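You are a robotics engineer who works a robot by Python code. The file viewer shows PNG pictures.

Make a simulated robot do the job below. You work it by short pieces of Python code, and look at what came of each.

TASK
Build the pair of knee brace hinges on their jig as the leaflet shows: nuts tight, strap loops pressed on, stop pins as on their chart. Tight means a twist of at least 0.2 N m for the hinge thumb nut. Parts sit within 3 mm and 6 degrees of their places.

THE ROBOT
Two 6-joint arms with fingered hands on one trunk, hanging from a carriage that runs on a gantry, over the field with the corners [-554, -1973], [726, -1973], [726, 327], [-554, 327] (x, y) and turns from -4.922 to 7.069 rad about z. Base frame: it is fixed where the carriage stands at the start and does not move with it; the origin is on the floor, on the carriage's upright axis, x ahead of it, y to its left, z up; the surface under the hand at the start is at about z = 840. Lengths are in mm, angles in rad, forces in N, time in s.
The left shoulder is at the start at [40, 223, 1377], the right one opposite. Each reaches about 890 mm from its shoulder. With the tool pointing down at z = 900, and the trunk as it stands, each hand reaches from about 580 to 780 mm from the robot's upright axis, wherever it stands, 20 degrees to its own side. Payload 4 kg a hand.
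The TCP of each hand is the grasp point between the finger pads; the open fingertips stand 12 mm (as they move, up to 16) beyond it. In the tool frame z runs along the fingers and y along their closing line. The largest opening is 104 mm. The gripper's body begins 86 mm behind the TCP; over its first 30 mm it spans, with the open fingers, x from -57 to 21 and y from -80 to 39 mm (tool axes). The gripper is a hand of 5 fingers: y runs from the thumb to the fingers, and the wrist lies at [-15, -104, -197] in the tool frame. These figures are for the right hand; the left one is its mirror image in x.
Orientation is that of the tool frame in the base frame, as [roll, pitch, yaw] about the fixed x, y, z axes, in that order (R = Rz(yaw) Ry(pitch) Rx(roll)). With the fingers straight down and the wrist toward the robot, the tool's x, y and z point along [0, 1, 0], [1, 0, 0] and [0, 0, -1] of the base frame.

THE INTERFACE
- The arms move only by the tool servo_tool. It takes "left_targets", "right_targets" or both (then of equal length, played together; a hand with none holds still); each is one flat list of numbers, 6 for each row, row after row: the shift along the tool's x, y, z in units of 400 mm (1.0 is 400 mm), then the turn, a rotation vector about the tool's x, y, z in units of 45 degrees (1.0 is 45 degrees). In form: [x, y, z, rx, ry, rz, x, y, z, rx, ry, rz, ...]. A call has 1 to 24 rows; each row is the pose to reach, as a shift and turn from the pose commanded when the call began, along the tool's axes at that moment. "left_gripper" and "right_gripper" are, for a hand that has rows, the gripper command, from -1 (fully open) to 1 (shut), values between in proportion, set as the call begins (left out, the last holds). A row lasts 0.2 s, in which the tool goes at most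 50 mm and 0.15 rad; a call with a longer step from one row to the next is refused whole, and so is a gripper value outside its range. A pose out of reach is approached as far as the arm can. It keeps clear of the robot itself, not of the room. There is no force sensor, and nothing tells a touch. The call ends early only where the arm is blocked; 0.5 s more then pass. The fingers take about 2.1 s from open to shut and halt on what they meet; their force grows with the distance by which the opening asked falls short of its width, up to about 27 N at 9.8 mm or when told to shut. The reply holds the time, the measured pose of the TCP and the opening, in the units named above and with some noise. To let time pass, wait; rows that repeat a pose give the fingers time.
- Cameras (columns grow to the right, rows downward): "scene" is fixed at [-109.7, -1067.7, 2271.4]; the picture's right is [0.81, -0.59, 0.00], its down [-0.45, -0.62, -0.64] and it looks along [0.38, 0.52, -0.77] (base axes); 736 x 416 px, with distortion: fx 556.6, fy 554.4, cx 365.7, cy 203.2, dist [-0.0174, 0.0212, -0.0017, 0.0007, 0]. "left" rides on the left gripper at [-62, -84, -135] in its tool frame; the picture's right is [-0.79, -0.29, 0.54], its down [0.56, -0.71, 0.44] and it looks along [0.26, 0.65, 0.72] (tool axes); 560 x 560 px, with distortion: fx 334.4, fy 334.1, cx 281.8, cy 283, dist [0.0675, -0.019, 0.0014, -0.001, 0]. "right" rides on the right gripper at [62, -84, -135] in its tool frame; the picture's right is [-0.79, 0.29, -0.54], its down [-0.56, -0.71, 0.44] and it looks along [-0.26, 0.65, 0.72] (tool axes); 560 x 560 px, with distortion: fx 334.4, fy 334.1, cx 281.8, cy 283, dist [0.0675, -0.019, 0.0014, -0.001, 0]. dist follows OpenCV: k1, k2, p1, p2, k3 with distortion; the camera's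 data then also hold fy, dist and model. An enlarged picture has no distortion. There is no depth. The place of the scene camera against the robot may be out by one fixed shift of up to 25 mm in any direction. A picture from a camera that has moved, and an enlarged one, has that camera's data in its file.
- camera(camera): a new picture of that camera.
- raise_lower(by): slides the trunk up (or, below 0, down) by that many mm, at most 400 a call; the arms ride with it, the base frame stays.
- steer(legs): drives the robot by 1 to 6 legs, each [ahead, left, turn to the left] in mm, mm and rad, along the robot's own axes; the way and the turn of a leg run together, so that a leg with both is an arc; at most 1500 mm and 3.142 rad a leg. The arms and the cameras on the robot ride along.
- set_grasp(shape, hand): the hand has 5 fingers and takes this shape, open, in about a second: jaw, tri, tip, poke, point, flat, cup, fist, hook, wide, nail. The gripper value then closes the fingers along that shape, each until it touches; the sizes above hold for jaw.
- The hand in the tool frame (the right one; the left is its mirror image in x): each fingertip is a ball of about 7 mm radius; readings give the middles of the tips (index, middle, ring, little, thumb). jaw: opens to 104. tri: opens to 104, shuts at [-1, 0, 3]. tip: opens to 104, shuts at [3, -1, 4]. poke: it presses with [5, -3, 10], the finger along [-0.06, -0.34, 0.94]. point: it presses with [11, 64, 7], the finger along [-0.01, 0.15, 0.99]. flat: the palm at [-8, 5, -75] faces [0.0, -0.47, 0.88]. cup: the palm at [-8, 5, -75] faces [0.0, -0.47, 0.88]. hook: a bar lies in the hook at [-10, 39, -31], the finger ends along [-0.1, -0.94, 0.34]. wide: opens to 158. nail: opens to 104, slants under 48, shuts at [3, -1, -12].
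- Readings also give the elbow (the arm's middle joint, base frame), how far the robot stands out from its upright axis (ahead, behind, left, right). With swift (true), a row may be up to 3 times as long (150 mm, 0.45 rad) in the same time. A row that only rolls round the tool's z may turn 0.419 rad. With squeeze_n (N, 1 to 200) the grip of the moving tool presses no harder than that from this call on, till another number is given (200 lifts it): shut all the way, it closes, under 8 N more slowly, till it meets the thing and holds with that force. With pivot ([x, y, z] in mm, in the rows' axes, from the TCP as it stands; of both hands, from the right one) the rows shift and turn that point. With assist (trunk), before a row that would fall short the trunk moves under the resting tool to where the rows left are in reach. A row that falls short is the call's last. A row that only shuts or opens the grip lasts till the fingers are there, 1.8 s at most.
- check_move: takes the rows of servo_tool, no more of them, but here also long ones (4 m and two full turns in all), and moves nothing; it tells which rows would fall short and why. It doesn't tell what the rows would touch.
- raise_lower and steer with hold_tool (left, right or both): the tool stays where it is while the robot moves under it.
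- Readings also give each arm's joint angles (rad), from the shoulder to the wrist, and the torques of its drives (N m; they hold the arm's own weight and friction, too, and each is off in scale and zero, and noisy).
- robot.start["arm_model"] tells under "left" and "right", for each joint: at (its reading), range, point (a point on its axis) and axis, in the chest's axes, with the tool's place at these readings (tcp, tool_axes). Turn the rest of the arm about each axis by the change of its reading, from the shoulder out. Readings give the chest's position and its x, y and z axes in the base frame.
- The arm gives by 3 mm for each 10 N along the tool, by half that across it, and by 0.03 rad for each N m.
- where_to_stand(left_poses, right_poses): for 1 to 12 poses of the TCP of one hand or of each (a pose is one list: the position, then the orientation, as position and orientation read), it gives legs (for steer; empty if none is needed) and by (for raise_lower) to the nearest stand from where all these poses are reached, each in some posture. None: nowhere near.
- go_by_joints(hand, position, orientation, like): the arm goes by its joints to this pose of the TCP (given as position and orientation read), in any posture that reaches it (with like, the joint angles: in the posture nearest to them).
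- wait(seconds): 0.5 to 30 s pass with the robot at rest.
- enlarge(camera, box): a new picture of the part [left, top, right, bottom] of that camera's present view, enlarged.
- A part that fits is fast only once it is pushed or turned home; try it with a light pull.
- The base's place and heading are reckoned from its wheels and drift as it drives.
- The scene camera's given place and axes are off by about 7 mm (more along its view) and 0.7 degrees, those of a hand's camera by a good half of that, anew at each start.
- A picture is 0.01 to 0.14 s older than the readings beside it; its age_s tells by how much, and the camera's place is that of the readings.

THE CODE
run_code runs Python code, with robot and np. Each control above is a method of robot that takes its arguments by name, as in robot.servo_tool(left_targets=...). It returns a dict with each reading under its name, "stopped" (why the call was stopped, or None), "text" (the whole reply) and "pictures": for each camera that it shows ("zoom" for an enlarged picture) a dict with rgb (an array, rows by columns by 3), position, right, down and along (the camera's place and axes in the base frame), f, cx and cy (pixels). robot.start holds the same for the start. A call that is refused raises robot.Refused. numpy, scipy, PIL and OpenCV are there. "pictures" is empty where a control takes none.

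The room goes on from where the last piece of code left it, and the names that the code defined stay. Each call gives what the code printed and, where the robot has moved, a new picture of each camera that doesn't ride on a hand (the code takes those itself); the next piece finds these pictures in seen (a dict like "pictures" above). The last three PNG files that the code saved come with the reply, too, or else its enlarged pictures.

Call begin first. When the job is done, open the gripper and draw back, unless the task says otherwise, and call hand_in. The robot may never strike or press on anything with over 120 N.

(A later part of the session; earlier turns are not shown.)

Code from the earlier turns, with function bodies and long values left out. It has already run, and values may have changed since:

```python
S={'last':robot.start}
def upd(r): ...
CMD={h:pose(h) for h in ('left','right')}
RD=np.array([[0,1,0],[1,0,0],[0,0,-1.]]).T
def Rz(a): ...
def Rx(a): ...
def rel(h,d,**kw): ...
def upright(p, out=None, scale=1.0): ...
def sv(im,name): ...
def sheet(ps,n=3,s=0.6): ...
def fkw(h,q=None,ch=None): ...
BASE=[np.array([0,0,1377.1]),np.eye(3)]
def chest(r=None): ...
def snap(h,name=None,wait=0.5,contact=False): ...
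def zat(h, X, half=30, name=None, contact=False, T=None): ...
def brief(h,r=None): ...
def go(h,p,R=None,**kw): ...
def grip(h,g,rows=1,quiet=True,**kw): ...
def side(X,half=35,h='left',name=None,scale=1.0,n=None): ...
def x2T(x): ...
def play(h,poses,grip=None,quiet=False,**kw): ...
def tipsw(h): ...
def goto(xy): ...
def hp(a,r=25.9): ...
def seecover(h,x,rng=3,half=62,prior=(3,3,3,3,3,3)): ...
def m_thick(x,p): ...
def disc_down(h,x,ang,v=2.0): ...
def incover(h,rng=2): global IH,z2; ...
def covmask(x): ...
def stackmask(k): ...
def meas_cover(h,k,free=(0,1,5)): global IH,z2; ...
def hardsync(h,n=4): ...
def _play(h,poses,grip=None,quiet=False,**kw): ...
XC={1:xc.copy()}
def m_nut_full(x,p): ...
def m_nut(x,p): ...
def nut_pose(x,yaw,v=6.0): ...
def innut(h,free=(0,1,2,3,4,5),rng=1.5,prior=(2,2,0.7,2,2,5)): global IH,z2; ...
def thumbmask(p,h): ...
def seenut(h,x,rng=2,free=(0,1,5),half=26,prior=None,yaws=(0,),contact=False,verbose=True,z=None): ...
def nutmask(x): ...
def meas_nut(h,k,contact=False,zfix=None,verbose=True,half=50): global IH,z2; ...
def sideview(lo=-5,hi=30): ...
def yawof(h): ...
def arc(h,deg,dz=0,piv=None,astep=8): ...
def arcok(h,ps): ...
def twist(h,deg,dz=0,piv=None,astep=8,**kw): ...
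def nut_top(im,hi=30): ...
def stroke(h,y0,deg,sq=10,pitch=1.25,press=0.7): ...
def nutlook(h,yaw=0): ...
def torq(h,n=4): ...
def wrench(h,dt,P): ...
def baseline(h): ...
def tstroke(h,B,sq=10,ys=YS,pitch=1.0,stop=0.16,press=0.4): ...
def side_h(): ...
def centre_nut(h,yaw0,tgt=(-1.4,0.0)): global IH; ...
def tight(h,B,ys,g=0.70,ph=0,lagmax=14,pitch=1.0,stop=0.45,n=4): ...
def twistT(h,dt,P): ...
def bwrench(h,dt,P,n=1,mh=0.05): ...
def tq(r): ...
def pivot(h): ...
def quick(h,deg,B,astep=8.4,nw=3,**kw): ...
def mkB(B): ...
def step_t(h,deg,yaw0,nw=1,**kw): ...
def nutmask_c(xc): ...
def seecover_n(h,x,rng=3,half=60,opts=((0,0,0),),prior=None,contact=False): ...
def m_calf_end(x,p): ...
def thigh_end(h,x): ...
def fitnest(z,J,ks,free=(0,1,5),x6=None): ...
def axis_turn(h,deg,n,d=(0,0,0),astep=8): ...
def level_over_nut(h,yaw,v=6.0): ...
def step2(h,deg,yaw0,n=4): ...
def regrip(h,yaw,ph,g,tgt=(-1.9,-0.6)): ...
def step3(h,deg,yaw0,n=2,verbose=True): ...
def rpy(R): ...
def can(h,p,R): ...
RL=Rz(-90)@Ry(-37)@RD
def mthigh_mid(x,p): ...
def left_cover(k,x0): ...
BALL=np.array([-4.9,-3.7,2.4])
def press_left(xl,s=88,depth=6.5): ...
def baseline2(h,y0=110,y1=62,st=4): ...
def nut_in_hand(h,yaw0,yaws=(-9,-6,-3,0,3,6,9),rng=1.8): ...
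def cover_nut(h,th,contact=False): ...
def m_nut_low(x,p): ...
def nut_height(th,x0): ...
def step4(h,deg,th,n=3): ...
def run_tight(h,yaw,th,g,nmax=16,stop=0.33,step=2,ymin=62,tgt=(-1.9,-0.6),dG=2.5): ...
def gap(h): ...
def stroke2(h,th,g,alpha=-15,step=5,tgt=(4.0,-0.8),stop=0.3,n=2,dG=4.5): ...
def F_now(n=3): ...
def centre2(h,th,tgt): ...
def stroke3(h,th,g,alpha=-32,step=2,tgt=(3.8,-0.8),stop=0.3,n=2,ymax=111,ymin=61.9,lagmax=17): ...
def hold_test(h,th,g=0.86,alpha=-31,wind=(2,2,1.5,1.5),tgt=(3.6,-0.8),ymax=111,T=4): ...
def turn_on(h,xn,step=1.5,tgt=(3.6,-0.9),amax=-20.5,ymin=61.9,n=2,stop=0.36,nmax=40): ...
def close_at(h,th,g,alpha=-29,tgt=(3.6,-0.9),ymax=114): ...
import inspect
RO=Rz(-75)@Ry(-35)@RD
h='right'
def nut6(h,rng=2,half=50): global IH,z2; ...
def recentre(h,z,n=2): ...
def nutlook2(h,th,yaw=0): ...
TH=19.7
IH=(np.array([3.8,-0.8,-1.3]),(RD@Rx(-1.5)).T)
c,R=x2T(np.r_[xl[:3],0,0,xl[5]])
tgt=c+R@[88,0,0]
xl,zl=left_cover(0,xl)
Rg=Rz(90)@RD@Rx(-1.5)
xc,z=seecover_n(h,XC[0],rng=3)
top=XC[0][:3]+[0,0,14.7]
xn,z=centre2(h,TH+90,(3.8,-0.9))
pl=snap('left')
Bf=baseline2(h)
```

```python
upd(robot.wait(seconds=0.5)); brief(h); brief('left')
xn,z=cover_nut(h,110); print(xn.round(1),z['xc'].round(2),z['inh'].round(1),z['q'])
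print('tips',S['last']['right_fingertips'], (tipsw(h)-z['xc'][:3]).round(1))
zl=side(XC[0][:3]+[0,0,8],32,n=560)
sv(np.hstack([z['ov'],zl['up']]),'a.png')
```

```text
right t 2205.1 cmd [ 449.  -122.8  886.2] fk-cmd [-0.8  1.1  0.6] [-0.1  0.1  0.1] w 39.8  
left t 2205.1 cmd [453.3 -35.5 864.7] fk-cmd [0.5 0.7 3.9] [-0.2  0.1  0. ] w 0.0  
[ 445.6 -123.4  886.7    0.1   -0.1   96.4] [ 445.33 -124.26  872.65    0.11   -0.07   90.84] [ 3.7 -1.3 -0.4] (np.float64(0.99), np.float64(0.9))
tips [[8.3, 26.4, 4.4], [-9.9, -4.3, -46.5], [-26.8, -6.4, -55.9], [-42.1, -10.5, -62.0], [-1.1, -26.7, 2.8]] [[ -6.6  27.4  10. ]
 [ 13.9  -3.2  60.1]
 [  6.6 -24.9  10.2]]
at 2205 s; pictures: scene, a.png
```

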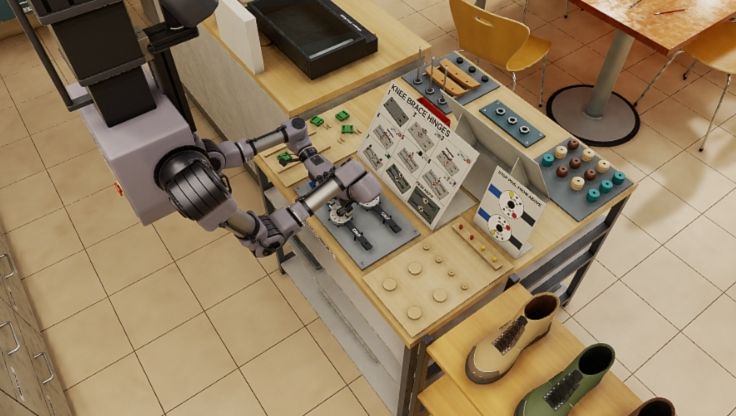

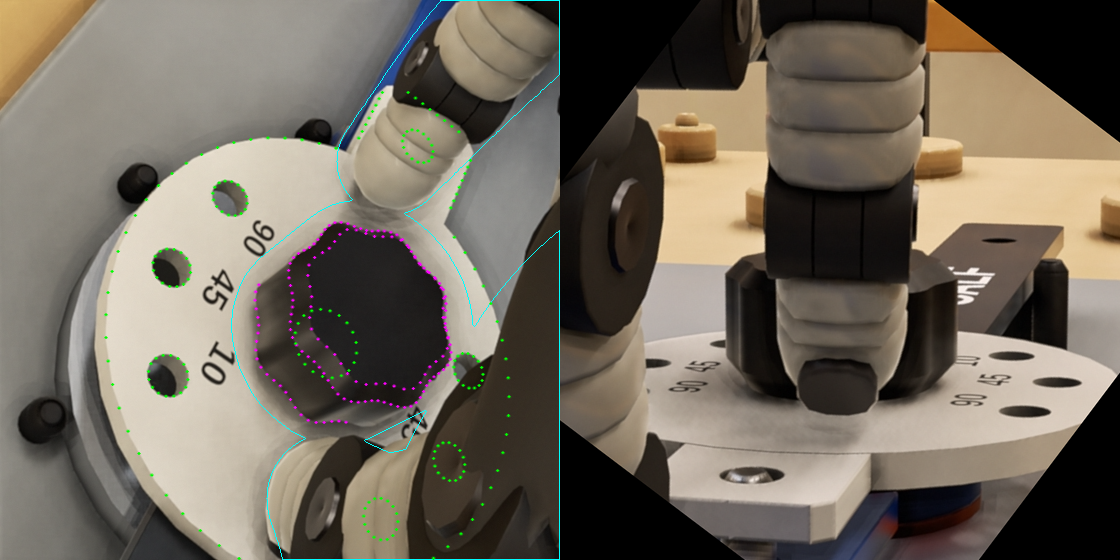

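```python
XC[0]=np.r_[z['xc'][:3],0,0,z['xc'][5]]
def close2(h,th,gs=(0.56,0.63,0.70,0.77,0.84),alpha=-33,tgt=(3.7,-0.9),ymax=114,zt=-0.9):
    y=th-alpha; y=y+45*np.floor((ymax-y)/45); twist(h,y+1.5-yawof(h),astep=8.4); twist(h,-1.5)
    for it in range(4):
        xn,z=cover_nut(h,th); th=xn[5]; e=z['inh']-np.r_[tgt,zt]
        if np.hypot(*e[:2])<0.45 and abs(e[2])<0.5: break
        rel(h,0.7*(CMD[h][1]@e),quiet=True); upd(robot.wait(seconds=0.5))
    print('centred',z['inh'].round(1),'nut',round(th,1),'yaw',round(yawof(h),1),z['q']); z0=z['inh'][2]
    for gg in gs:
        grip(h,gg,squeeze_n=200); xn,z=cover_nut(h,xn[5]); t=np.array(S['last'][h+'_fingertips'])
        print('closed',gg,'nut-cover',round(xn[5]-z['xc'][5],1),'inh',z['inh'].round(1),'cov',z['xc'][3:].round(1),'G',round(gap(h)-15.5,1),'w',S['last'][h+'_width'],t[0],t[4])
        if gap(h)-15.5<14 or abs(z['inh'][0]-tgt[0])>2.0 or np.abs(z['xc'][3:5]).max()>1.2 or z['inh'][2]>z0+1.6: grip(h,0.25); raise RuntimeError('bad close')
    return xn,z
xn,z=close2(h,96.4,gs=(0.56,0.63,0.70))
zl=side(XC[0][:3]+[0,0,8],32,n=560)
sv(np.hstack([z['ov'],zl['up']]),'a.png')
```

```text
centred [ 3.6 -0.9 -0.8] nut 96.7 yaw 84.4 (np.float64(0.99), np.float64(0.91))
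closed 0.56 nut-cover 5.0 inh [ 5.8 -2.1  5.6] cov [ 0.6 -0.2 90. ] G 12.3 w 21.7 [ 6.9 15.7  3.4] [  0.2 -12.1   1. ]
Traceback (most recent call last):
  File "code283", line 14, in <module>
    xn,z=close2(h,96.4,gs=(0.56,0.63,0.70))
         ~~~~~~^^^^^^^^^^^^^^^^^^^^^^^^^^^^
  File "code283", line 12, in close2
    if gap(h)-15.5<14 or abs(z['inh'][0]-tgt[0])>2.0 or np.abs(z['xc'][3:5]).max()>1.2 or z['inh'][2]>z0+1.6: grip(h,0.25); raise RuntimeError('bad close')
                                                                                                                            ^^^^^^^^^^^^^^^^^^^^^^^^^^^^^^^
RuntimeError: bad close
at 2217 s; pictures: scene, 4444_zoom.png, 4447_zoom.png, 4455_zoom.png
```

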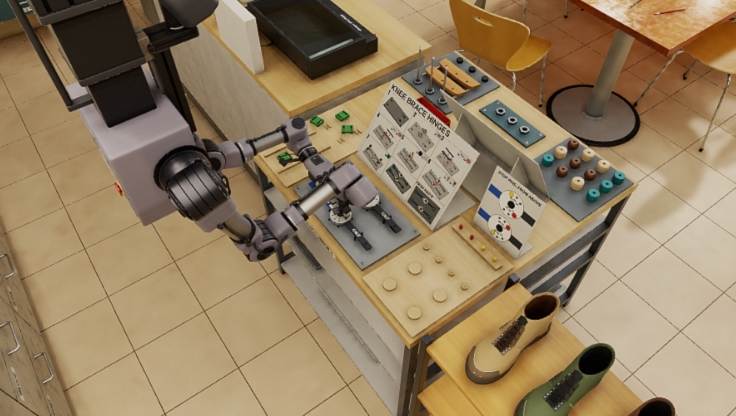

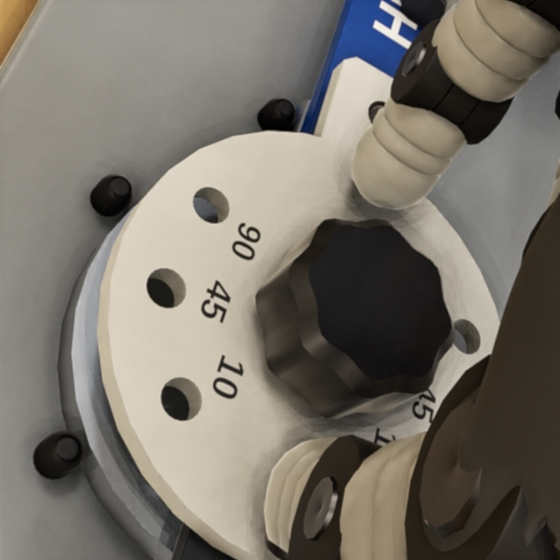

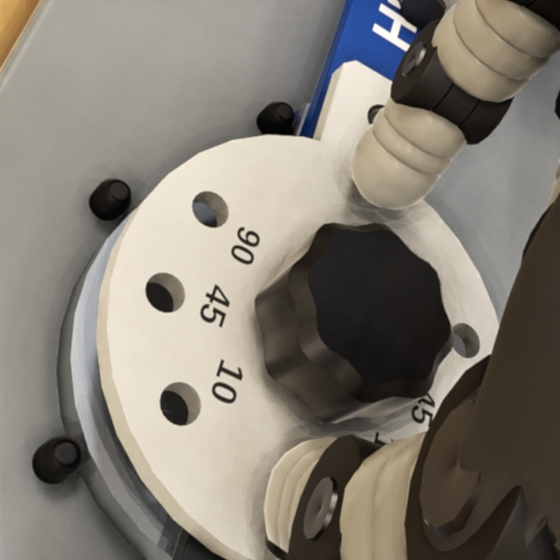

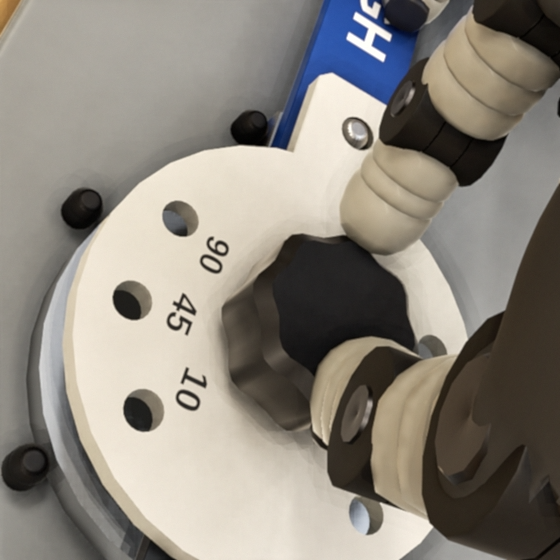

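```python
upd(robot.wait(seconds=0.5)); xn,z=cover_nut(h,96.5); print(xn.round(1),z['xc'].round(2),z['inh'].round(1),z['q'])
def place(h,th,alpha=-33,tgt=(3.7,-0.9),ymax=114,zt=-1.9):
    y=th-alpha; y=y+45*np.floor((ymax-y)/45); twist(h,y+1.5-yawof(h),astep=8.4); twist(h,-1.5)
    for it in range(5):
        xn,z=cover_nut(h,th); th=xn[5]; e=z['inh']-np.r_[tgt,zt]
        if np.hypot(*e[:2])<0.45 and abs(e[2])<0.35: break
        rel(h,0.7*(CMD[h][1]@e),quiet=True); upd(robot.wait(seconds=0.5))
    print('centred',z['inh'].round(1),'nut',round(th,1),'yaw',round(yawof(h),1),z['q']); return xn,z
def squeeze(h,xn,z,steps,tgt=(3.7,-0.9)):
    z0=z['inh'][2]
    for gg,sq in steps:
        grip(h,gg,squeeze_n=sq); xn,z=cover_nut(h,xn[5]); t=np.array(S['last'][h+'_fingertips'])
        print('closed',gg,sq,'nut-cover',round(xn[5]-z['xc'][5],1),'inh',z['inh'].round(1),'cov',z['xc'][3:].round(1),'G',round(gap(h)-15.5,1),'w',S['last'][h+'_width'],t[0],t[4])
        if gap(h)-15.5<14 or abs(z['inh'][0]-tgt[0])>2.0 or np.abs(z['xc'][3:5]).max()>1.2 or z['inh'][2]>z0+1.6: grip(h,0.25,squeeze_n=200); raise RuntimeError('bad close')
    return xn,z
xn,z=place(h,xn[5])
xn,z=squeeze(h,xn,z,[(1.0,5),(1.0,9)])
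zl=side(XC[0][:3]+[0,0,8],32,n=560)
sv(np.hstack([z['ov'],zl['up']]),'a.png')
```

```text
[ 445.7 -123.8  886.8    0.1   -0.2   95. ] [ 445.18 -124.7   872.8     0.09   -0.19   90.02] [ 3.7 -1.7 -0.8] (np.float64(0.99), np.float64(0.9))
centred [ 3.3 -0.7 -1.9] nut 95.1 yaw 83.0 (np.float64(0.99), np.float64(0.87))
closed 1.0 5 nut-cover 8.2 inh [ 3.8 -1.2  6.6] cov [ 0.3 -0.  91.1] G 12.5 w 0.2 [ 7.  13.1  7.7] [ -2.8 -14.9   4.3]
Traceback (most recent call last):
  File "code284", line 17, in <module>
    xn,z=squeeze(h,xn,z,[(1.0,5),(1.0,9)])
         ~~~~~~~^^^^^^^^^^^^^^^^^^^^^^^^^^
  File "code284", line 14, in squeeze
    if gap(h)-15.5<14 or abs(z['inh'][0]-tgt[0])>2.0 or np.abs(z['xc'][3:5]).max()>1.2 or z['inh'][2]>z0+1.6: grip(h,0.25,squeeze_n=200); raise RuntimeError('bad close')
                                                                                                                                          ^^^^^^^^^^^^^^^^^^^^^^^^^^^^^^^
RuntimeError: bad close
at 2231 s; pictures: scene, 4476_zoom.png, 4479_zoom.png, 4486_zoom.png
```

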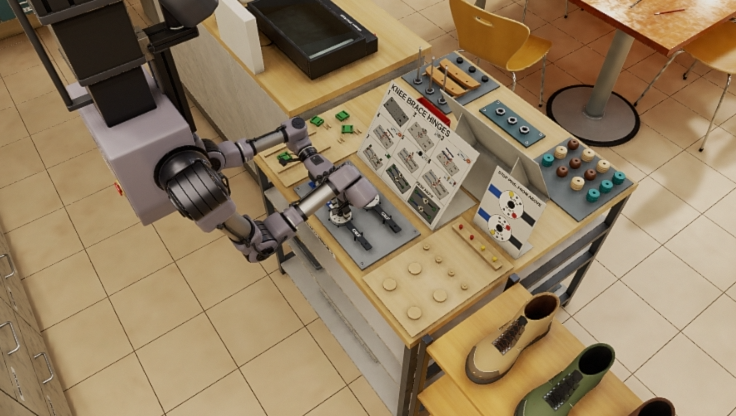

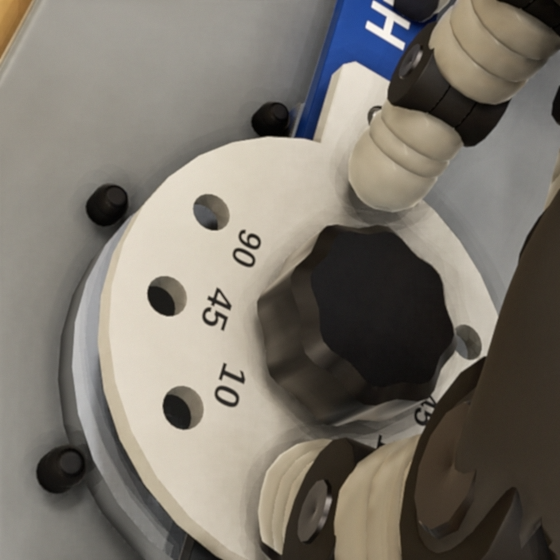

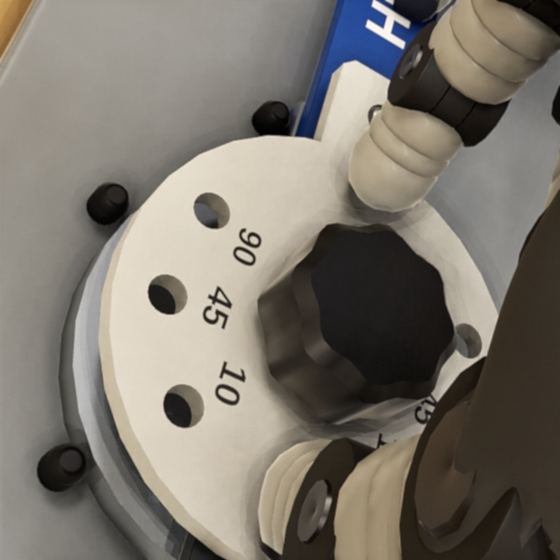

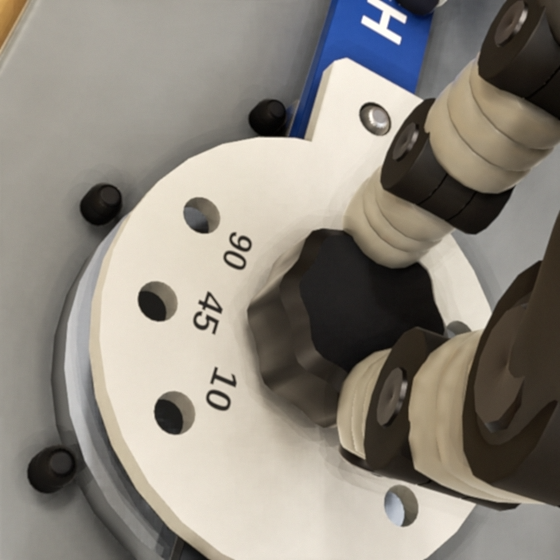

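```python
upd(robot.wait(seconds=0.5)); xn,z=cover_nut(h,97); print(xn.round(1),z['xc'].round(2),z['inh'].round(1),z['q']); brief('left')
xn,z=place(h,xn[5],zt=-1.2); ims=[]; z0=z['inh'][2]
for gg in (0.38,0.445,0.51):
    r=grip(h,gg,squeeze_n=200); xn,z=cover_nut(h,xn[5]); t=np.array(S['last'][h+'_fingertips']); d=torq(h,2)-Bf(yawof(h))
    print(gg,'nut-cover',round(xn[5]-z['xc'][5],1),'inh',z['inh'].round(1),'cov',z['xc'][3:].round(1),'w',S['last'][h+'_width'],t[0],t[4],'F',wrench(h,d,pivot(h)).round(2),'fk',(fkw(h)[0]-CMD[h][0]).round(1))
    ims+=[zat(h,XC[0][:3]+[0,0,12],26)['rgb'],side(XC[0][:3]+[0,0,8],28,n=560)['up']]
    if z['inh'][2]>z0+1.3: grip(h,0.25); break
sv(sheet(ims[0::2]+ims[1::2],len(ims)//2,0.9),'a.png')
```

```text
[ 445.4 -124.4  886.6    0.3   -0.1   96.4] [ 444.78 -125.29  872.57    0.33   -0.08   89.89] [ 4.1 -1.1 -1.9] (np.float64(0.99), np.float64(0.89))
left t 2231.4 cmd [453.3 -35.5 864.7] fk-cmd [1.2 1.5 4.2] [ 0.2 -0.1  0. ] w 0.0  
centred [ 4.  -1.1 -1.3] nut 96.3 yaw 84.4 (np.float64(0.99), np.float64(0.92))
0.38 nut-cover 6.5 inh [ 4.  -1.1 -1.4] cov [ 0.2 -0.1 89.9] w 34.1 [ 6.5 22.4  4.7] [  0.1 -23.4   3. ] F [ 0.16  0.24 -0.15 -0.09 -0.    0.02] fk [-0.3  1.9  0.2]
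0.445 nut-cover 6.4 inh [ 4.  -1.1 -1.3] cov [ 0.2 -0.1 89.8] w 27.0 [ 7.4 21.5  4.2] [  0.4 -22.4   3.1] F [-1.23 -0.38  0.55  0.07 -0.24 -0.09] fk [-0.3  1.9  0.2]
0.51 nut-cover 6.5 inh [ 4.  -0.9 -1.3] cov [ 0.2 -0.1 89.9] w 23.6 [ 7.1 19.2  3.9] [ -0.1 -21.3   3.2] F [ 0.73 -0.03 -0.84 -0.01  0.16  0.07] fk [-0.3  1.9  0.2]
at 2244 s; pictures: scene, a.png
```

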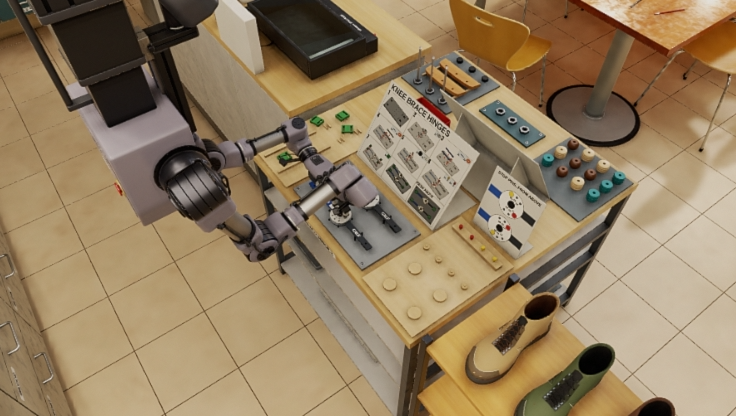

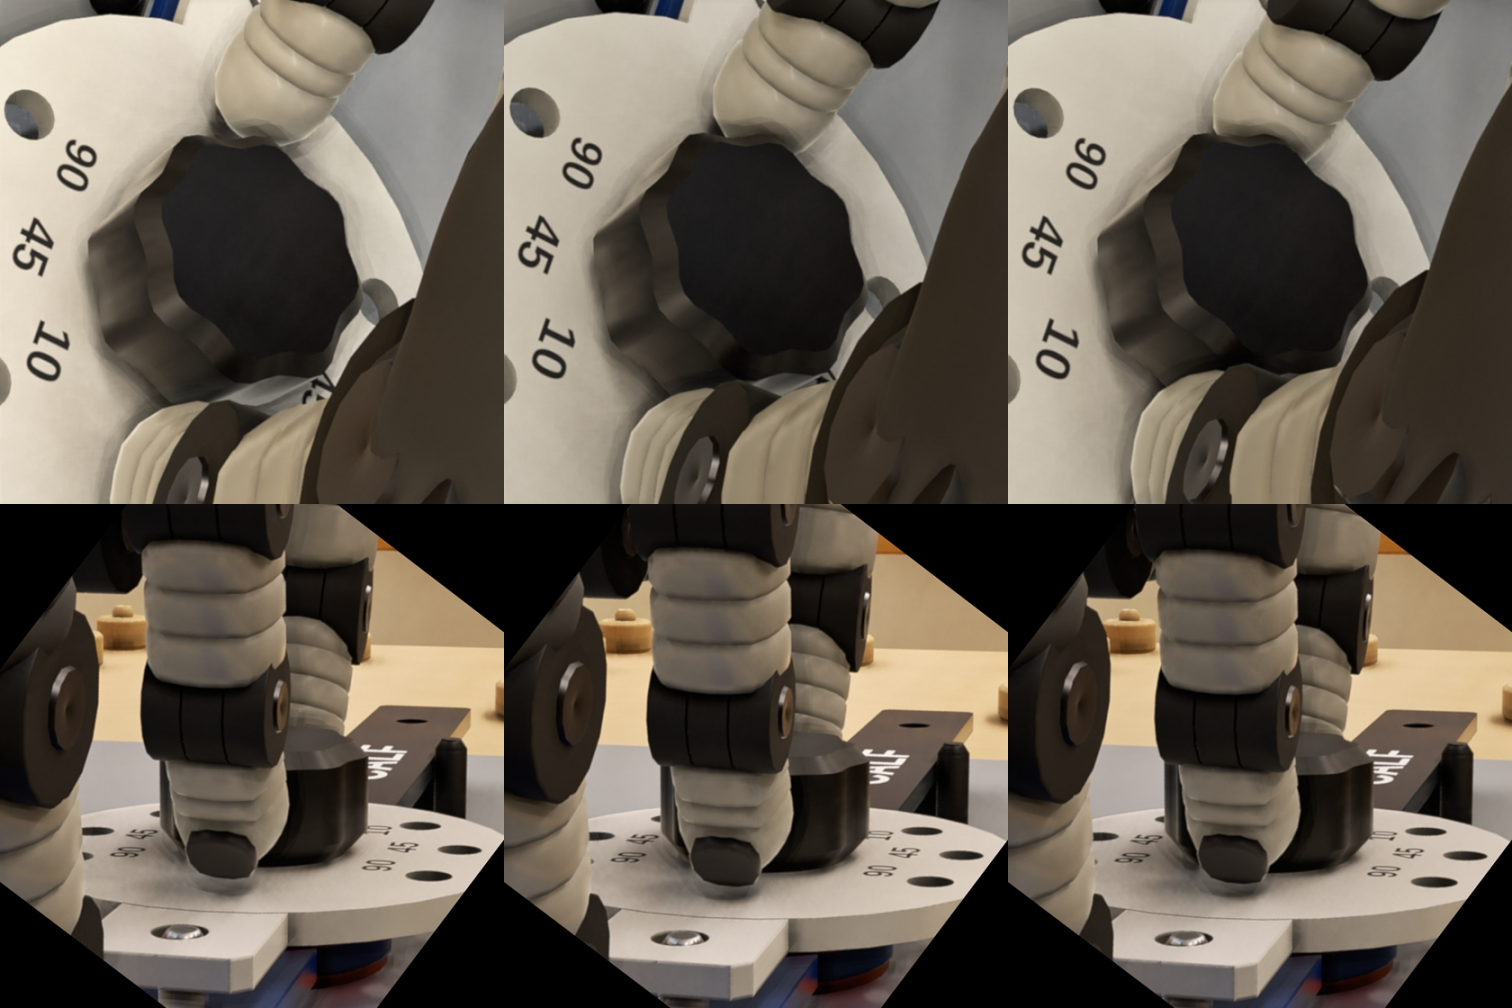

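```python
ims=[]
def sqstep(gg,xn,z0):
    r=play(h,[CMD[h]],grip=gg,quiet=True,squeeze_n=200); xn,z=cover_nut(h,xn[5]); t=np.array(S['last'][h+'_fingertips']); d=tq(S['last'])-Bf(yawof(h))
    print(gg,'nut-cover',round(xn[5]-z['xc'][5],1),'inh',z['inh'].round(1),'cov',z['xc'][3:].round(1),'w',S['last'][h+'_width'],t[0],t[4],'F',wrench(h,d,pivot(h)).round(1)[:3],'fk',(fkw(h)[0]-CMD[h][0]).round(1))
    return xn,z,(z['inh'][2]>z0+1.3 or gap(h)<32 or np.abs(z['xc'][3:5]).max()>1.2)
for gg in (0.575,0.64,0.705):
    xn,z,bad=sqstep(gg,xn,z0)
    ims+=[zat(h,XC[0][:3]+[0,0,12],26)['rgb'],side(XC[0][:3]+[0,0,8],28,n=560)['up']]
    if bad: grip(h,0.25); break
sv(sheet(ims[0::2]+ims[1::2],len(ims)//2,0.9),'a.png')
```

```text
0.575 nut-cover 6.4 inh [ 4.  -1.1 -1.2] cov [ 0.3 -0.1 89.9] w 21.1 [ 6.8 19.   5.1] [ -0.2 -20.2   2.8] F [ 1.6  0.  -1.1] fk [0.  1.8 0.9]
0.64 nut-cover 6.5 inh [ 3.6 -0.1 -1.6] cov [ 0.2 -0.1 89.9] w 20.3 [ 7.1 18.   5.1] [ -1.2 -18.2   2.7] F [0.1 0.8 0.7] fk [-0.3  1.9  0.2]
0.705 nut-cover 8.0 inh [ 4.7 -1.8  5.3] cov [ 0.7  0.  90. ] w 19.9 [ 7.3 13.2  3. ] [ -1.3 -13.6   1.9] F [  7.3   1.5 -13.1] fk [0.  1.5 3. ]
at 2252 s; pictures: scene, a.png
```

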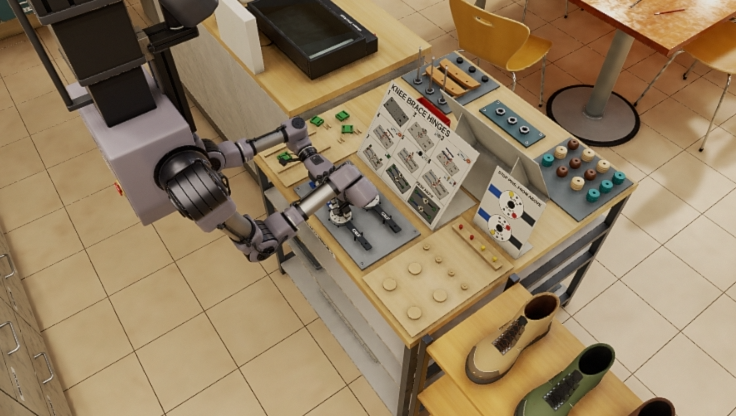

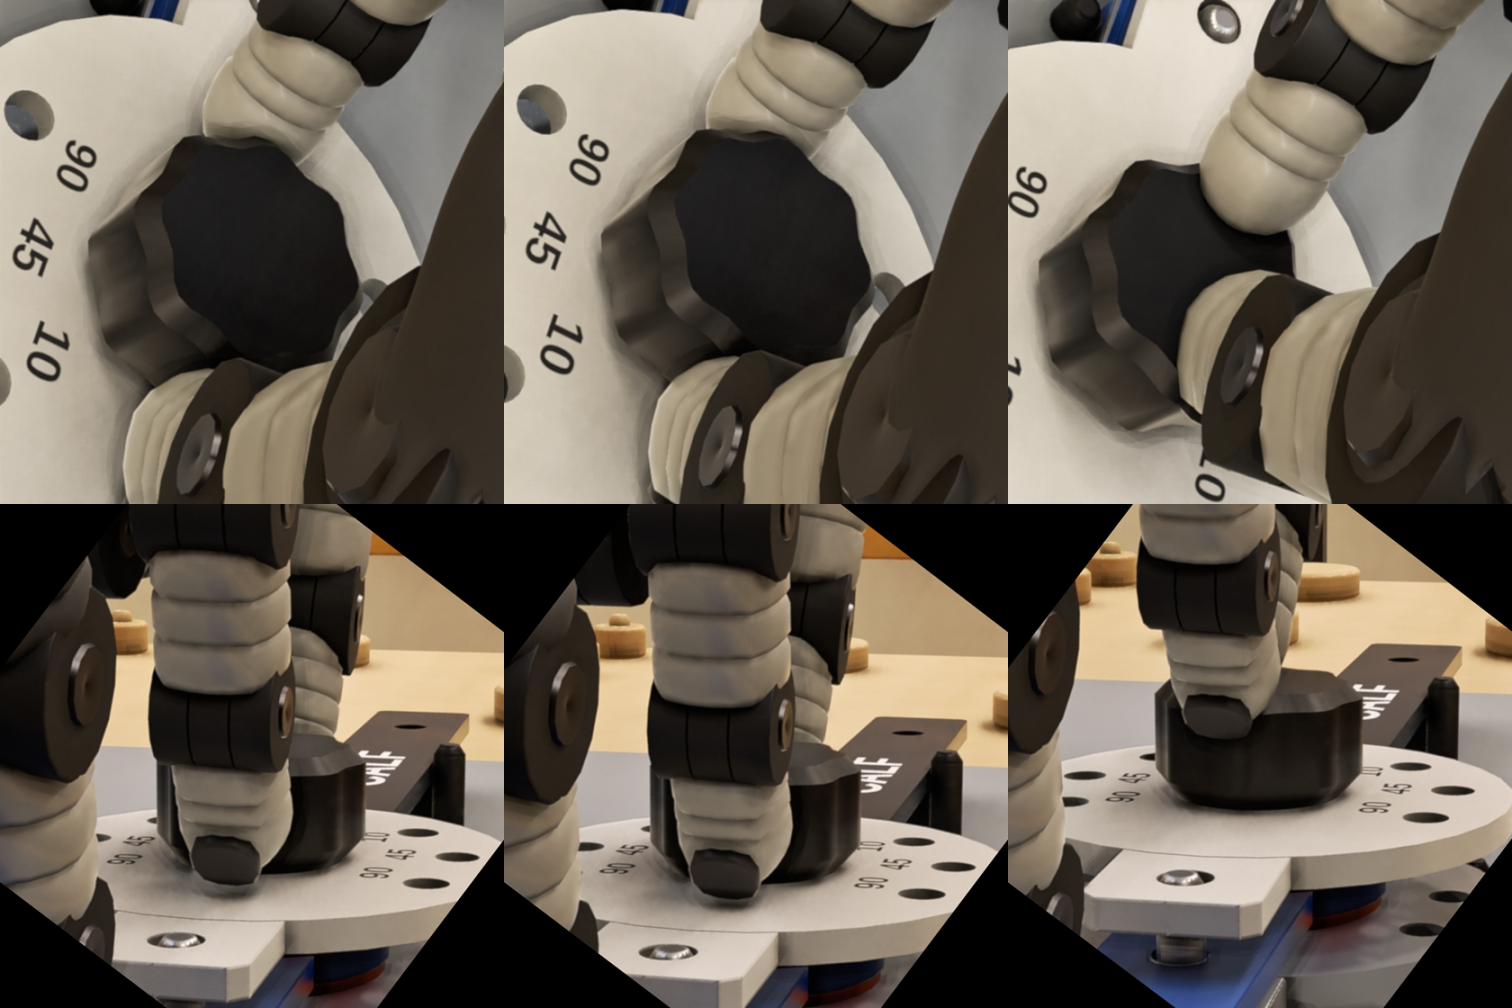

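```python
upd(robot.wait(seconds=0.5)); xn,z=cover_nut(h,97); print(xn.round(1),z['xc'].round(2),z['inh'].round(1),z['q']); brief('left'); print(S['last']['chest position'],BASE[0]); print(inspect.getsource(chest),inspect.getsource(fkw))
def gclose(xn,z,gs=(0.445,0.51,0.575,0.64)):
    z0=z['inh'][2]
    for gg in gs:
        xn,z,bad=sqstep(gg,xn,z0); upd(robot.wait(seconds=0.5))
        if bad: print(S['last']['text']); brief('left'); grip(h,0.25); raise RuntimeError('bad')
    return xn,z
def turn2(h,xn,z,step=2.0,tgt=(3.7,-0.9),amax=-18,ymin=61.9,n=2,stop=0.33,nmax=40):
    Ms=[]; t0=xn[5]-z['xc'][5]; G0=gap(h); stall=0; z0=z['inh'][2]
    for i in range(nmax):
        al=(xn[5]-yawof(h)+45)%45-45
        if yawof(h)-step<ymin: print('range end'); break
        d=-step if al<amax-step*0.6 else -0.3
        stall=stall+1 if d>-1 else 0
        xn,z,m=step4(h,d,xn[5],n); Ms.append(m)
        if gap(h)<G0-2.5 or abs(z['inh'][0]-tgt[0])>2.2 or np.abs(z['xc'][3:5]).max()>1.3 or z['inh'][2]>z0+1.8: print('ABORT'); print(S['last']['text']); brief('left'); break
        if np.mean(Ms[-3:])<-stop or stall>=3: print('done'); break
        e=z['inh'][0]-tgt[0]
        if abs(e)>0.6: dd=CMD[h][1]@[0.5*e,0,0]; dd[2]=0; rel(h,dd,quiet=True)
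    print('== turned',round(xn[5]-z['xc'][5]-t0,1),'alpha',round((xn[5]-yawof(h)+45)%45-45,1),'last Mz',np.round(Ms[-6:],2)); return xn,z,Ms
xn,z=place(h,xn[5],zt=-1.2,alpha=-32)
xn,z=gclose(xn,z)
xn,z,Ms=turn2(h,xn,z)
grip(h,0.25); xn,z=cover_nut(h,xn[5]); print(xn[5]-z['xc'][5],z['xc'].round(1)); sv(z['ov'],'a.png')
```

```text
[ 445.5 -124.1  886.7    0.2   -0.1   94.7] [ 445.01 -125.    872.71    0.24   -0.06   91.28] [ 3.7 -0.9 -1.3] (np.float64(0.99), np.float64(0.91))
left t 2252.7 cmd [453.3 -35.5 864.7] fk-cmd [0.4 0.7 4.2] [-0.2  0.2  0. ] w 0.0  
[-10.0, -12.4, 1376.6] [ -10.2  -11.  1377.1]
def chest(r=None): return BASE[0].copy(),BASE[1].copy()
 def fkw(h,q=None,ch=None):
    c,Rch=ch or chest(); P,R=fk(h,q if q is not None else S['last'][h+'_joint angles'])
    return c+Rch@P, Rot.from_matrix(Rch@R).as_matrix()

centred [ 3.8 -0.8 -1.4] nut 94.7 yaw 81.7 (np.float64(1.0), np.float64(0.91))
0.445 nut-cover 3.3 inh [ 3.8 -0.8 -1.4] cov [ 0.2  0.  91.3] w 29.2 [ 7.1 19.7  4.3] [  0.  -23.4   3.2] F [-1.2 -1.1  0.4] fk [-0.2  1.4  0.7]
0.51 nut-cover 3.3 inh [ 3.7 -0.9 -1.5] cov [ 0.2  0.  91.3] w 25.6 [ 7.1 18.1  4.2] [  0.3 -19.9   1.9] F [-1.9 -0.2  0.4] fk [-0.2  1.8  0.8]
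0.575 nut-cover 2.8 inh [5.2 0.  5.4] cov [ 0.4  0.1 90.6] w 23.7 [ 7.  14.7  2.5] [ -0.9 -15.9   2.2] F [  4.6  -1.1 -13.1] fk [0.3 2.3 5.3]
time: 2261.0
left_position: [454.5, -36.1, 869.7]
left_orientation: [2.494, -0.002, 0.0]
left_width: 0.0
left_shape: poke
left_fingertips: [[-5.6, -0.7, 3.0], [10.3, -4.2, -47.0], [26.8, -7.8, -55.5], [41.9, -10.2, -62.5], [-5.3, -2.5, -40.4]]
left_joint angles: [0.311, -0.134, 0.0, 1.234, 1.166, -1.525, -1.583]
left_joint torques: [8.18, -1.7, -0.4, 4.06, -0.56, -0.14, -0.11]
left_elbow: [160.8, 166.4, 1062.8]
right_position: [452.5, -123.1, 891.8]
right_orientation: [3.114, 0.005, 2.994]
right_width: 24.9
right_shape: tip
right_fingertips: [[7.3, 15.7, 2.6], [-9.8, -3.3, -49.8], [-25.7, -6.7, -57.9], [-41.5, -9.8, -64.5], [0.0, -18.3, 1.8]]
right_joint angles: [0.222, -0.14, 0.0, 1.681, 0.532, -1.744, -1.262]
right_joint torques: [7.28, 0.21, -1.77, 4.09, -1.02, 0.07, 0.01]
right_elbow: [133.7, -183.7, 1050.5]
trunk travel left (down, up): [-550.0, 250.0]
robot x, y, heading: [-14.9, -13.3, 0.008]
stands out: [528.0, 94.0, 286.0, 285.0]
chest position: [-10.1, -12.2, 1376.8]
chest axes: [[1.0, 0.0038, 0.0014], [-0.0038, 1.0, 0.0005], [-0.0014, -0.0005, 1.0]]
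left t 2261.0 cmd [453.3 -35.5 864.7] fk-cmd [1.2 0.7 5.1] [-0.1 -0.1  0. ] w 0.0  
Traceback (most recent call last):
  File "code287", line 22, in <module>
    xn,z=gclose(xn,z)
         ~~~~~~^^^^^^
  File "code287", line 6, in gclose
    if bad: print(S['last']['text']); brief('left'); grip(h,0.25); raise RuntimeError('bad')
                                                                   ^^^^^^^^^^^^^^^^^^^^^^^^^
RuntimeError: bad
at 2263 s; pictures: scene, 4559_zoom.png, 4562_zoom.png, 4565_zoom.png
```

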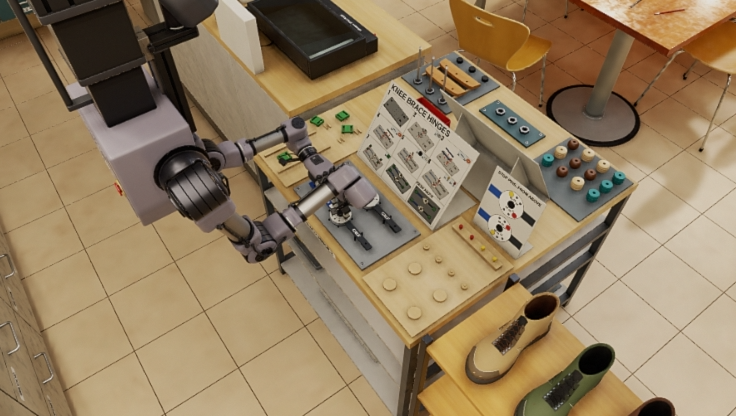

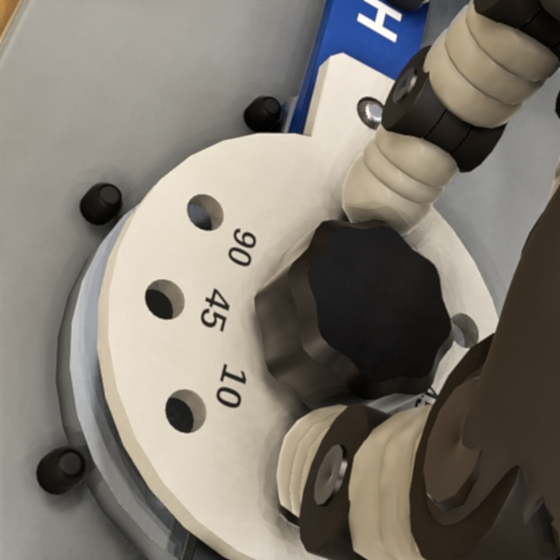

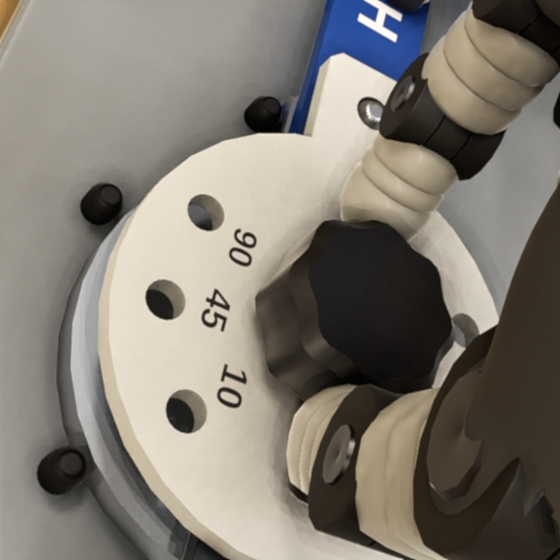

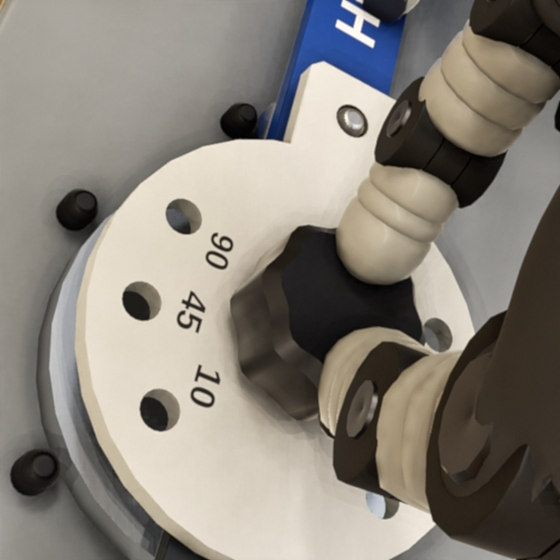

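```python
upd(robot.wait(seconds=0.5)); xn,z=cover_nut(h,95); print(xn.round(1),z['xc'].round(2),z['inh'].round(1),z['q'])
P=CMD[h][0]+CMD[h][1]@IH[0]; Rg=Rz(yawof(h))@RD@Rx(-3.2); grip(h,0.33,squeeze_n=200)
go(h,P-Rg@IH[0],Rg,quiet=True); upd(robot.wait(seconds=0.5))
xn,z=place(h,xn[5],zt=-2.2,alpha=-29,tgt=(3.7,-0.8)); print((tipsw(h)-z['xc'][:3]).round(1))
a=side(XC[0][:3]+[0,0,8],28,n=560)['up']
xn,z=gclose(xn,z,gs=(0.445,0.51,0.575,0.64,0.705)); print((tipsw(h)-z['xc'][:3]).round(1))
sv(np.hstack([a,side(XC[0][:3]+[0,0,8],28,n=560)['up'],z['ov']]),'a.png')
```

```text
[ 445.7 -123.8  887.     0.3   -0.    93.4] [ 445.11 -124.74  872.97    0.26   -0.01   90.73] [ 4.  -0.8 -1.4] (np.float64(1.0), np.float64(0.9))
centred [ 4.2 -0.3 -2. ] nut 93.3 yaw 77.4 (np.float64(0.99), np.float64(0.86))
[[  1.4  25.2   9.3]
 [ 12.   -9.1  58.4]
 [ -0.8 -24.1   8.8]]
0.445 nut-cover 2.7 inh [ 3.1 -0.8 -2.1] cov [ 0.2  0.  90.6] w 26.6 [ 7.3 20.9  4.7] [ -0.9 -20.4   2.7] F [ 1.3 -2.4 -5. ] fk [-0.3  1.4  2. ]
0.51 nut-cover 2.6 inh [ 3.1 -0.6 -2.2] cov [ 0.2 -0.  90.6] w 26.0 [ 6.9 19.2  4. ] [  0.9 -20.    3.3] F [ 1.6 -2.2 -4.8] fk [-0.4  1.3  1.7]
0.575 nut-cover -1.2 inh [ 2.5 -1.1 -1.9] cov [ 0.2  0.1 90.6] w 24.8 [ 7.5 15.7  3.1] [ -1.2 -17.7   1.8] F [ 2.4 -0.2 -5.9] fk [-1.4  0.4  0.7]
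0.64 nut-cover -1.4 inh [ 3.1 -0.9 -2. ] cov [ 0.2  0.1 89.7] w 20.6 [ 6.7 13.6  2.9] [  0.2 -15.8   2.1] F [ 1.7 -2.5 -3.4] fk [-0.7  0.7  1.9]
time: 2281.7
left_position: [453.9, -35.0, 870.1]
left_orientation: [2.497, -0.002, 0.0]
left_width: 0.0
left_shape: poke
left_fingertips: [[-4.5, -0.6, 3.2], [10.3, -4.2, -47.0], [26.8, -7.8, -55.5], [41.9, -10.2, -62.5], [-5.8, -2.4, -41.2]]
left_joint angles: [0.311, -0.133, 0.0, 1.234, 1.166, -1.525, -1.583]
left_joint torques: [7.73, -2.79, -0.27, 3.46, -0.56, 0.05, -0.16]
left_elbow: [162.7, 167.1, 1062.6]
right_position: [447.8, -124.3, 889.7]
right_orientation: [3.083, 0.007, 2.925]
right_width: 19.9
right_shape: tip
right_fingertips: [[6.6, 14.6, 3.6], [-8.8, -3.6, -53.5], [-26.8, -6.9, -61.6], [-41.3, -9.2, -66.9], [-0.7, -16.8, 2.5]]
right_joint angles: [0.187, -0.126, 0.0, 1.714, 0.564, -1.691, -1.21]
right_joint torques: [6.13, 0.77, -1.62, 2.03, -1.43, 0.85, -0.2]
right_elbow: [121.5, -192.3, 1048.7]
trunk travel left (down, up): [-550.0, 250.0]
robot x, y, heading: [-14.9, -13.3, 0.008]
stands out: [528.0, 94.0, 286.0, 285.0]
chest position: [-10.1, -11.0, 1376.9]
chest axes: [[1.0, 0.0036, 0.001], [-0.0036, 1.0, 0.0003], [-0.001, -0.0003, 1.0]]
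left t 2281.7 cmd [453.3 -35.5 864.7] fk-cmd [1.3 1.3 4.9] [-0.  -0.1  0. ] w 0.0  
Traceback (most recent call last):
  File "code288", line 6, in <module>
    xn,z=gclose(xn,z,gs=(0.445,0.51,0.575,0.64,0.705)); print((tipsw(h)-z['xc'][:3]).round(1))
         ~~~~~~^^^^^^^^^^^^^^^^^^^^^^^^^^^^^^^^^^^^^^^
  File "code287", line 6, in gclose
    if bad: print(S['last']['text']); brief('left'); grip(h,0.25); raise RuntimeError('bad')
                                                                   ^^^^^^^^^^^^^^^^^^^^^^^^^
RuntimeError: bad
at 2284 s; pictures: scene, 4604_zoom.png, 4607_zoom.png, 4610_zoom.png
```

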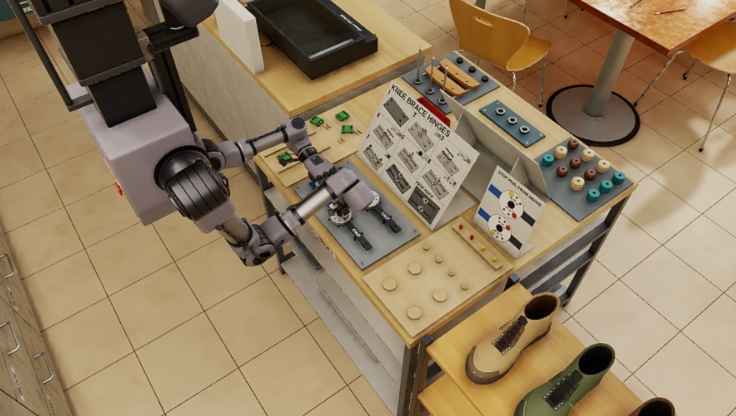

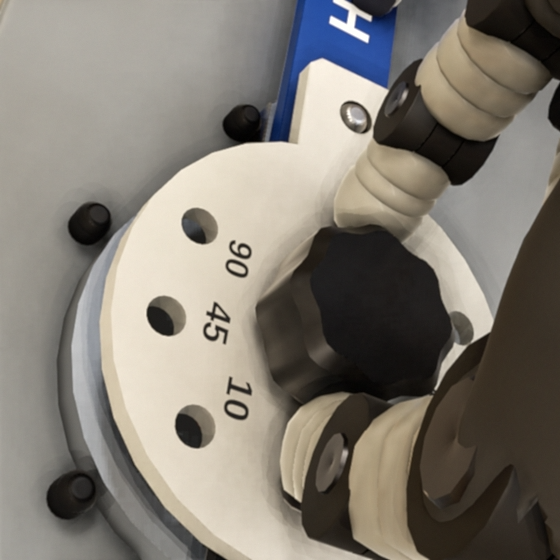

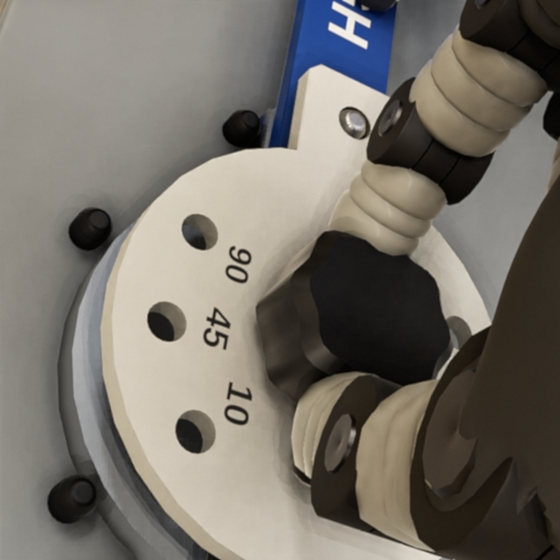

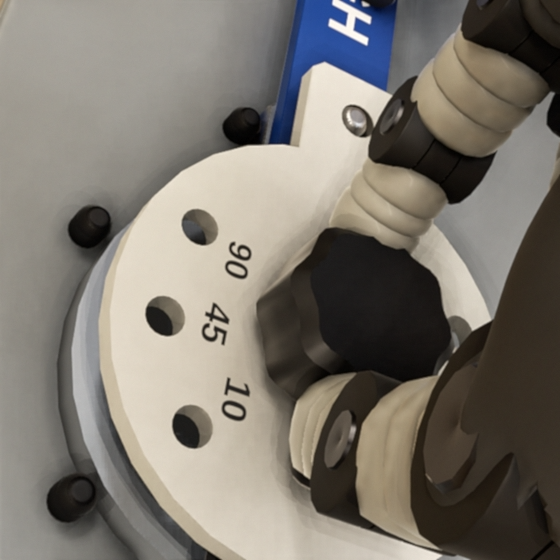

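```python
def sqstep(gg,xn,z0):
    r=play(h,[CMD[h]],grip=gg,quiet=True,squeeze_n=200); xn,z=cover_nut(h,xn[5]); t=np.array(S['last'][h+'_fingertips']); d=tq(S['last'])-Bf(yawof(h))
    print(gg,'nut-cover',round(xn[5]-z['xc'][5],1),'inh',z['inh'].round(1),'cov',z['xc'][3:].round(1),'w',S['last'][h+'_width'],t[0],t[4],'F',wrench(h,d,pivot(h)).round(1)[:3])
    return xn,z,(z['inh'][2]>z0+1.5 or gap(h)<27 or np.abs(z['xc'][3:5]).max()>1.2)
upd(robot.wait(seconds=0.5)); xn,z=cover_nut(h,89); print(xn.round(1),z['xc'].round(2),z['inh'].round(1),z['q'])
grip(h,0.33,squeeze_n=200)
Bf=baseline2(h); twist(h,90-yawof(h))
xn,z=place(h,xn[5],zt=-2.0,alpha=-25,tgt=(3.5,-0.8),ymax=115)
xn,z=gclose(xn,z,gs=(0.445,0.51,0.58))
xn,z,Ms=turn2(h,xn,z,step=3,tgt=(3.4,-0.8),amax=-8,nmax=12)
grip(h,0.3); xn,z=cover_nut(h,xn[5]); print(xn[5]-z['xc'][5],z['xc'].round(1)); sv(z['ov'],'a.png')
```

```text
[ 445.3 -123.7  885.8    0.1   -0.2   88.2] [ 444.69 -124.56  871.82    0.12   -0.16   89.89] [ 3.8 -1.2 -1.9] (np.float64(0.99), np.float64(0.9))
baseline residual [0.206 0.149 0.067 0.168 0.019 0.034 0.017 0.002]
centred [ 3.5 -0.7 -2. ] nut 86.9 yaw 113.2 (np.float64(0.99), np.float64(0.94))
0.445 nut-cover -5.2 inh [ 3.8 -1.2 -2.6] cov [-0.2  0.  90. ] w 27.8 [ 6.9 19.9  4.9] [  0.4 -20.8   2.1] F [ 5.4 -2.5 -2.1]
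0.51 nut-cover -5.4 inh [ 4.1 -0.7 -2.5] cov [-0.2  0.1 90. ] w 29.1 [ 7.1 18.3  4. ] [ -0.5 -20.5   1.7] F [ 4.1 -1.5 -1.8]
0.58 nut-cover -5.4 inh [ 3.6 -0.2 -2.3] cov [-0.1  0.  90. ] w 24.4 [ 6.9 19.6  4.1] [ -0.7 -19.    2.5] F [ 1.8 -0.3 -1.7]
110.2 Mz -0.02 free M [0.24 0.48 0.16] F [ 4.4  0.1 -3. ] nut 76.6 inh [ 3.6 -0.4 -2.2] cov [ 0.2  0.1 89.8] G 21.1 w 23.3
107.2 Mz -0.01 free M [-0.12  0.28  0.16] F [ 3.4  0.9 -1.5] nut 74.2 inh [ 3.9 -0.6 -2.2] cov [ 0.1  0.  89.8] G 22.3 w 22.8
104.2 Mz -0.01 free M [-0.25  0.19  0.14] F [2.1 0.9 0.8] nut 71.4 inh [ 3.6 -0.4 -2.1] cov [ 0.1 -0.1 89.8] G 22.7 w 22.4
101.2 Mz -0.06 free M [-0.18  0.25  0.1 ] F [ 1.3 -0.2  1.2] nut 71.3 inh [ 3.3 -0.6 -2.3] cov [ 0.1  0.  89.8] G 21.4 w 23.6
98.2 Mz -0.08 free M [ 0.28 -0.04 -0.14] F [-0.6 -2.3  1.2] nut 71.7 inh [ 3.7 -0.5 -2. ] cov [ 0.  -0.1 89.8] G 22.7 w 23.8
95.2 Mz -0.09 free M [-0.21 -0.26 -0.2 ] F [-1.2 -0.6  0.9] nut 71.5 inh [ 3.9 -0.5 -2.1] cov [ 0.1 -0.2 89.8] G 22.7 w 21.9
92.2 Mz -0.1 free M [-0.   -0.16 -0.18] F [-1.3 -1.1  0.7] nut 71.4 inh [ 3.7 -0.5 -2.5] cov [ 0.  -0.3 89.7] G 21.8 w 22.6
89.2 Mz -0.14 free M [ 0.2  -0.33 -0.33] F [-1.6 -2.6  1.1] nut 71.4 inh [ 3.9 -0.4 -2.2] cov [ 0.1 -0.  89.7] G 24.5 w 22.0
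86.2 Mz -0.08 free M [ 0.07 -0.19 -0.19] F [-3.1 -2.   1.5] nut 71.3 inh [ 4.7 -0.6 -1.8] cov [ 0.1 -0.  89.7] G 24.5 w 22.4
83.2 Mz -0.04 free M [ 0.31 -0.3  -0.2 ] F [-5.2 -3.   2.5] nut 71.5 inh [ 4.4 -0.2 -1.9] cov [ 0.4 -0.1 89.8] G 24.7 w 22.4
80.2 Mz -0.08 free M [-0.23 -0.17 -0.18] F [-4.1 -0.4  2.3] nut 71.5 inh [ 5.  -0.4 -2. ] cov [ 0.5  0.  89.8] G 23.8 w 22.1
79.9 Mz 0.06 free M [-0.53  0.17  0.14] F [ 1.6  3.2 -3.8] nut 48.1 inh [ 2.1 -0.  -3.1] cov [-0.1 -0.3 90.2] G 16.6 w 25.4
ABORT
time: 2356.4
left_position: [455.6, -34.8, 869.7]
left_orientation: [2.493, 0.0, -0.001]
left_width: 0.0
left_shape: poke
left_fingertips: [[-4.9, -1.5, 3.0], [10.3, -4.2, -47.0], [26.8, -7.8, -55.5], [41.9, -10.2, -62.5], [-6.6, -3.1, -41.4]]
left_joint angles: [0.312, -0.133, 0.0, 1.23, 1.169, -1.525, -1.585]
left_joint torques: [6.55, -2.67, -0.54, 2.19, -1.94, 0.51, -0.43]
left_elbow: [161.3, 165.4, 1065.5]
right_position: [447.2, -123.9, 884.8]
right_orientation: [3.092, -0.001, 2.966]
right_width: 20.1
right_shape: tip
right_fingertips: [[7.7, 14.9, 4.1], [-10.7, -3.2, -56.0], [-27.3, -5.2, -63.9], [-43.1, -9.3, -68.2], [-1.6, -17.2, 2.0]]
right_joint angles: [0.199, -0.126, 0.0, 1.682, 0.562, -1.707, -1.248]
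right_joint torques: [8.01, -2.49, -2.02, 4.25, -0.32, 0.12, 0.0]
right_elbow: [125.2, -189.8, 1048.8]
trunk travel left (down, up): [-550.0, 250.0]
robot x, y, heading: [-14.9, -13.3, 0.008]
stands out: [528.0, 94.0, 286.0, 285.0]
chest position: [-10.3, -13.5, 1378.4]
chest axes: [[1.0, 0.0037, 0.001], [-0.0037, 1.0, 0.0004], [-0.001, -0.0004, 1.0]]
left t 2356.4 cmd [453.3 -35.5 864.7] fk-cmd [1.  0.8 4.6] [-0.2 -0.  -0. ] w 0.0  
== turned -36.7 alpha -31.8 last Mz [-0.1  -0.14 -0.08 -0.04 -0.08  0.06]
-42.3261007642379 [ 445.  -124.1  872.9   -0.1   -0.2   90.2]
at 2358 s; pictures: scene, a.png
```

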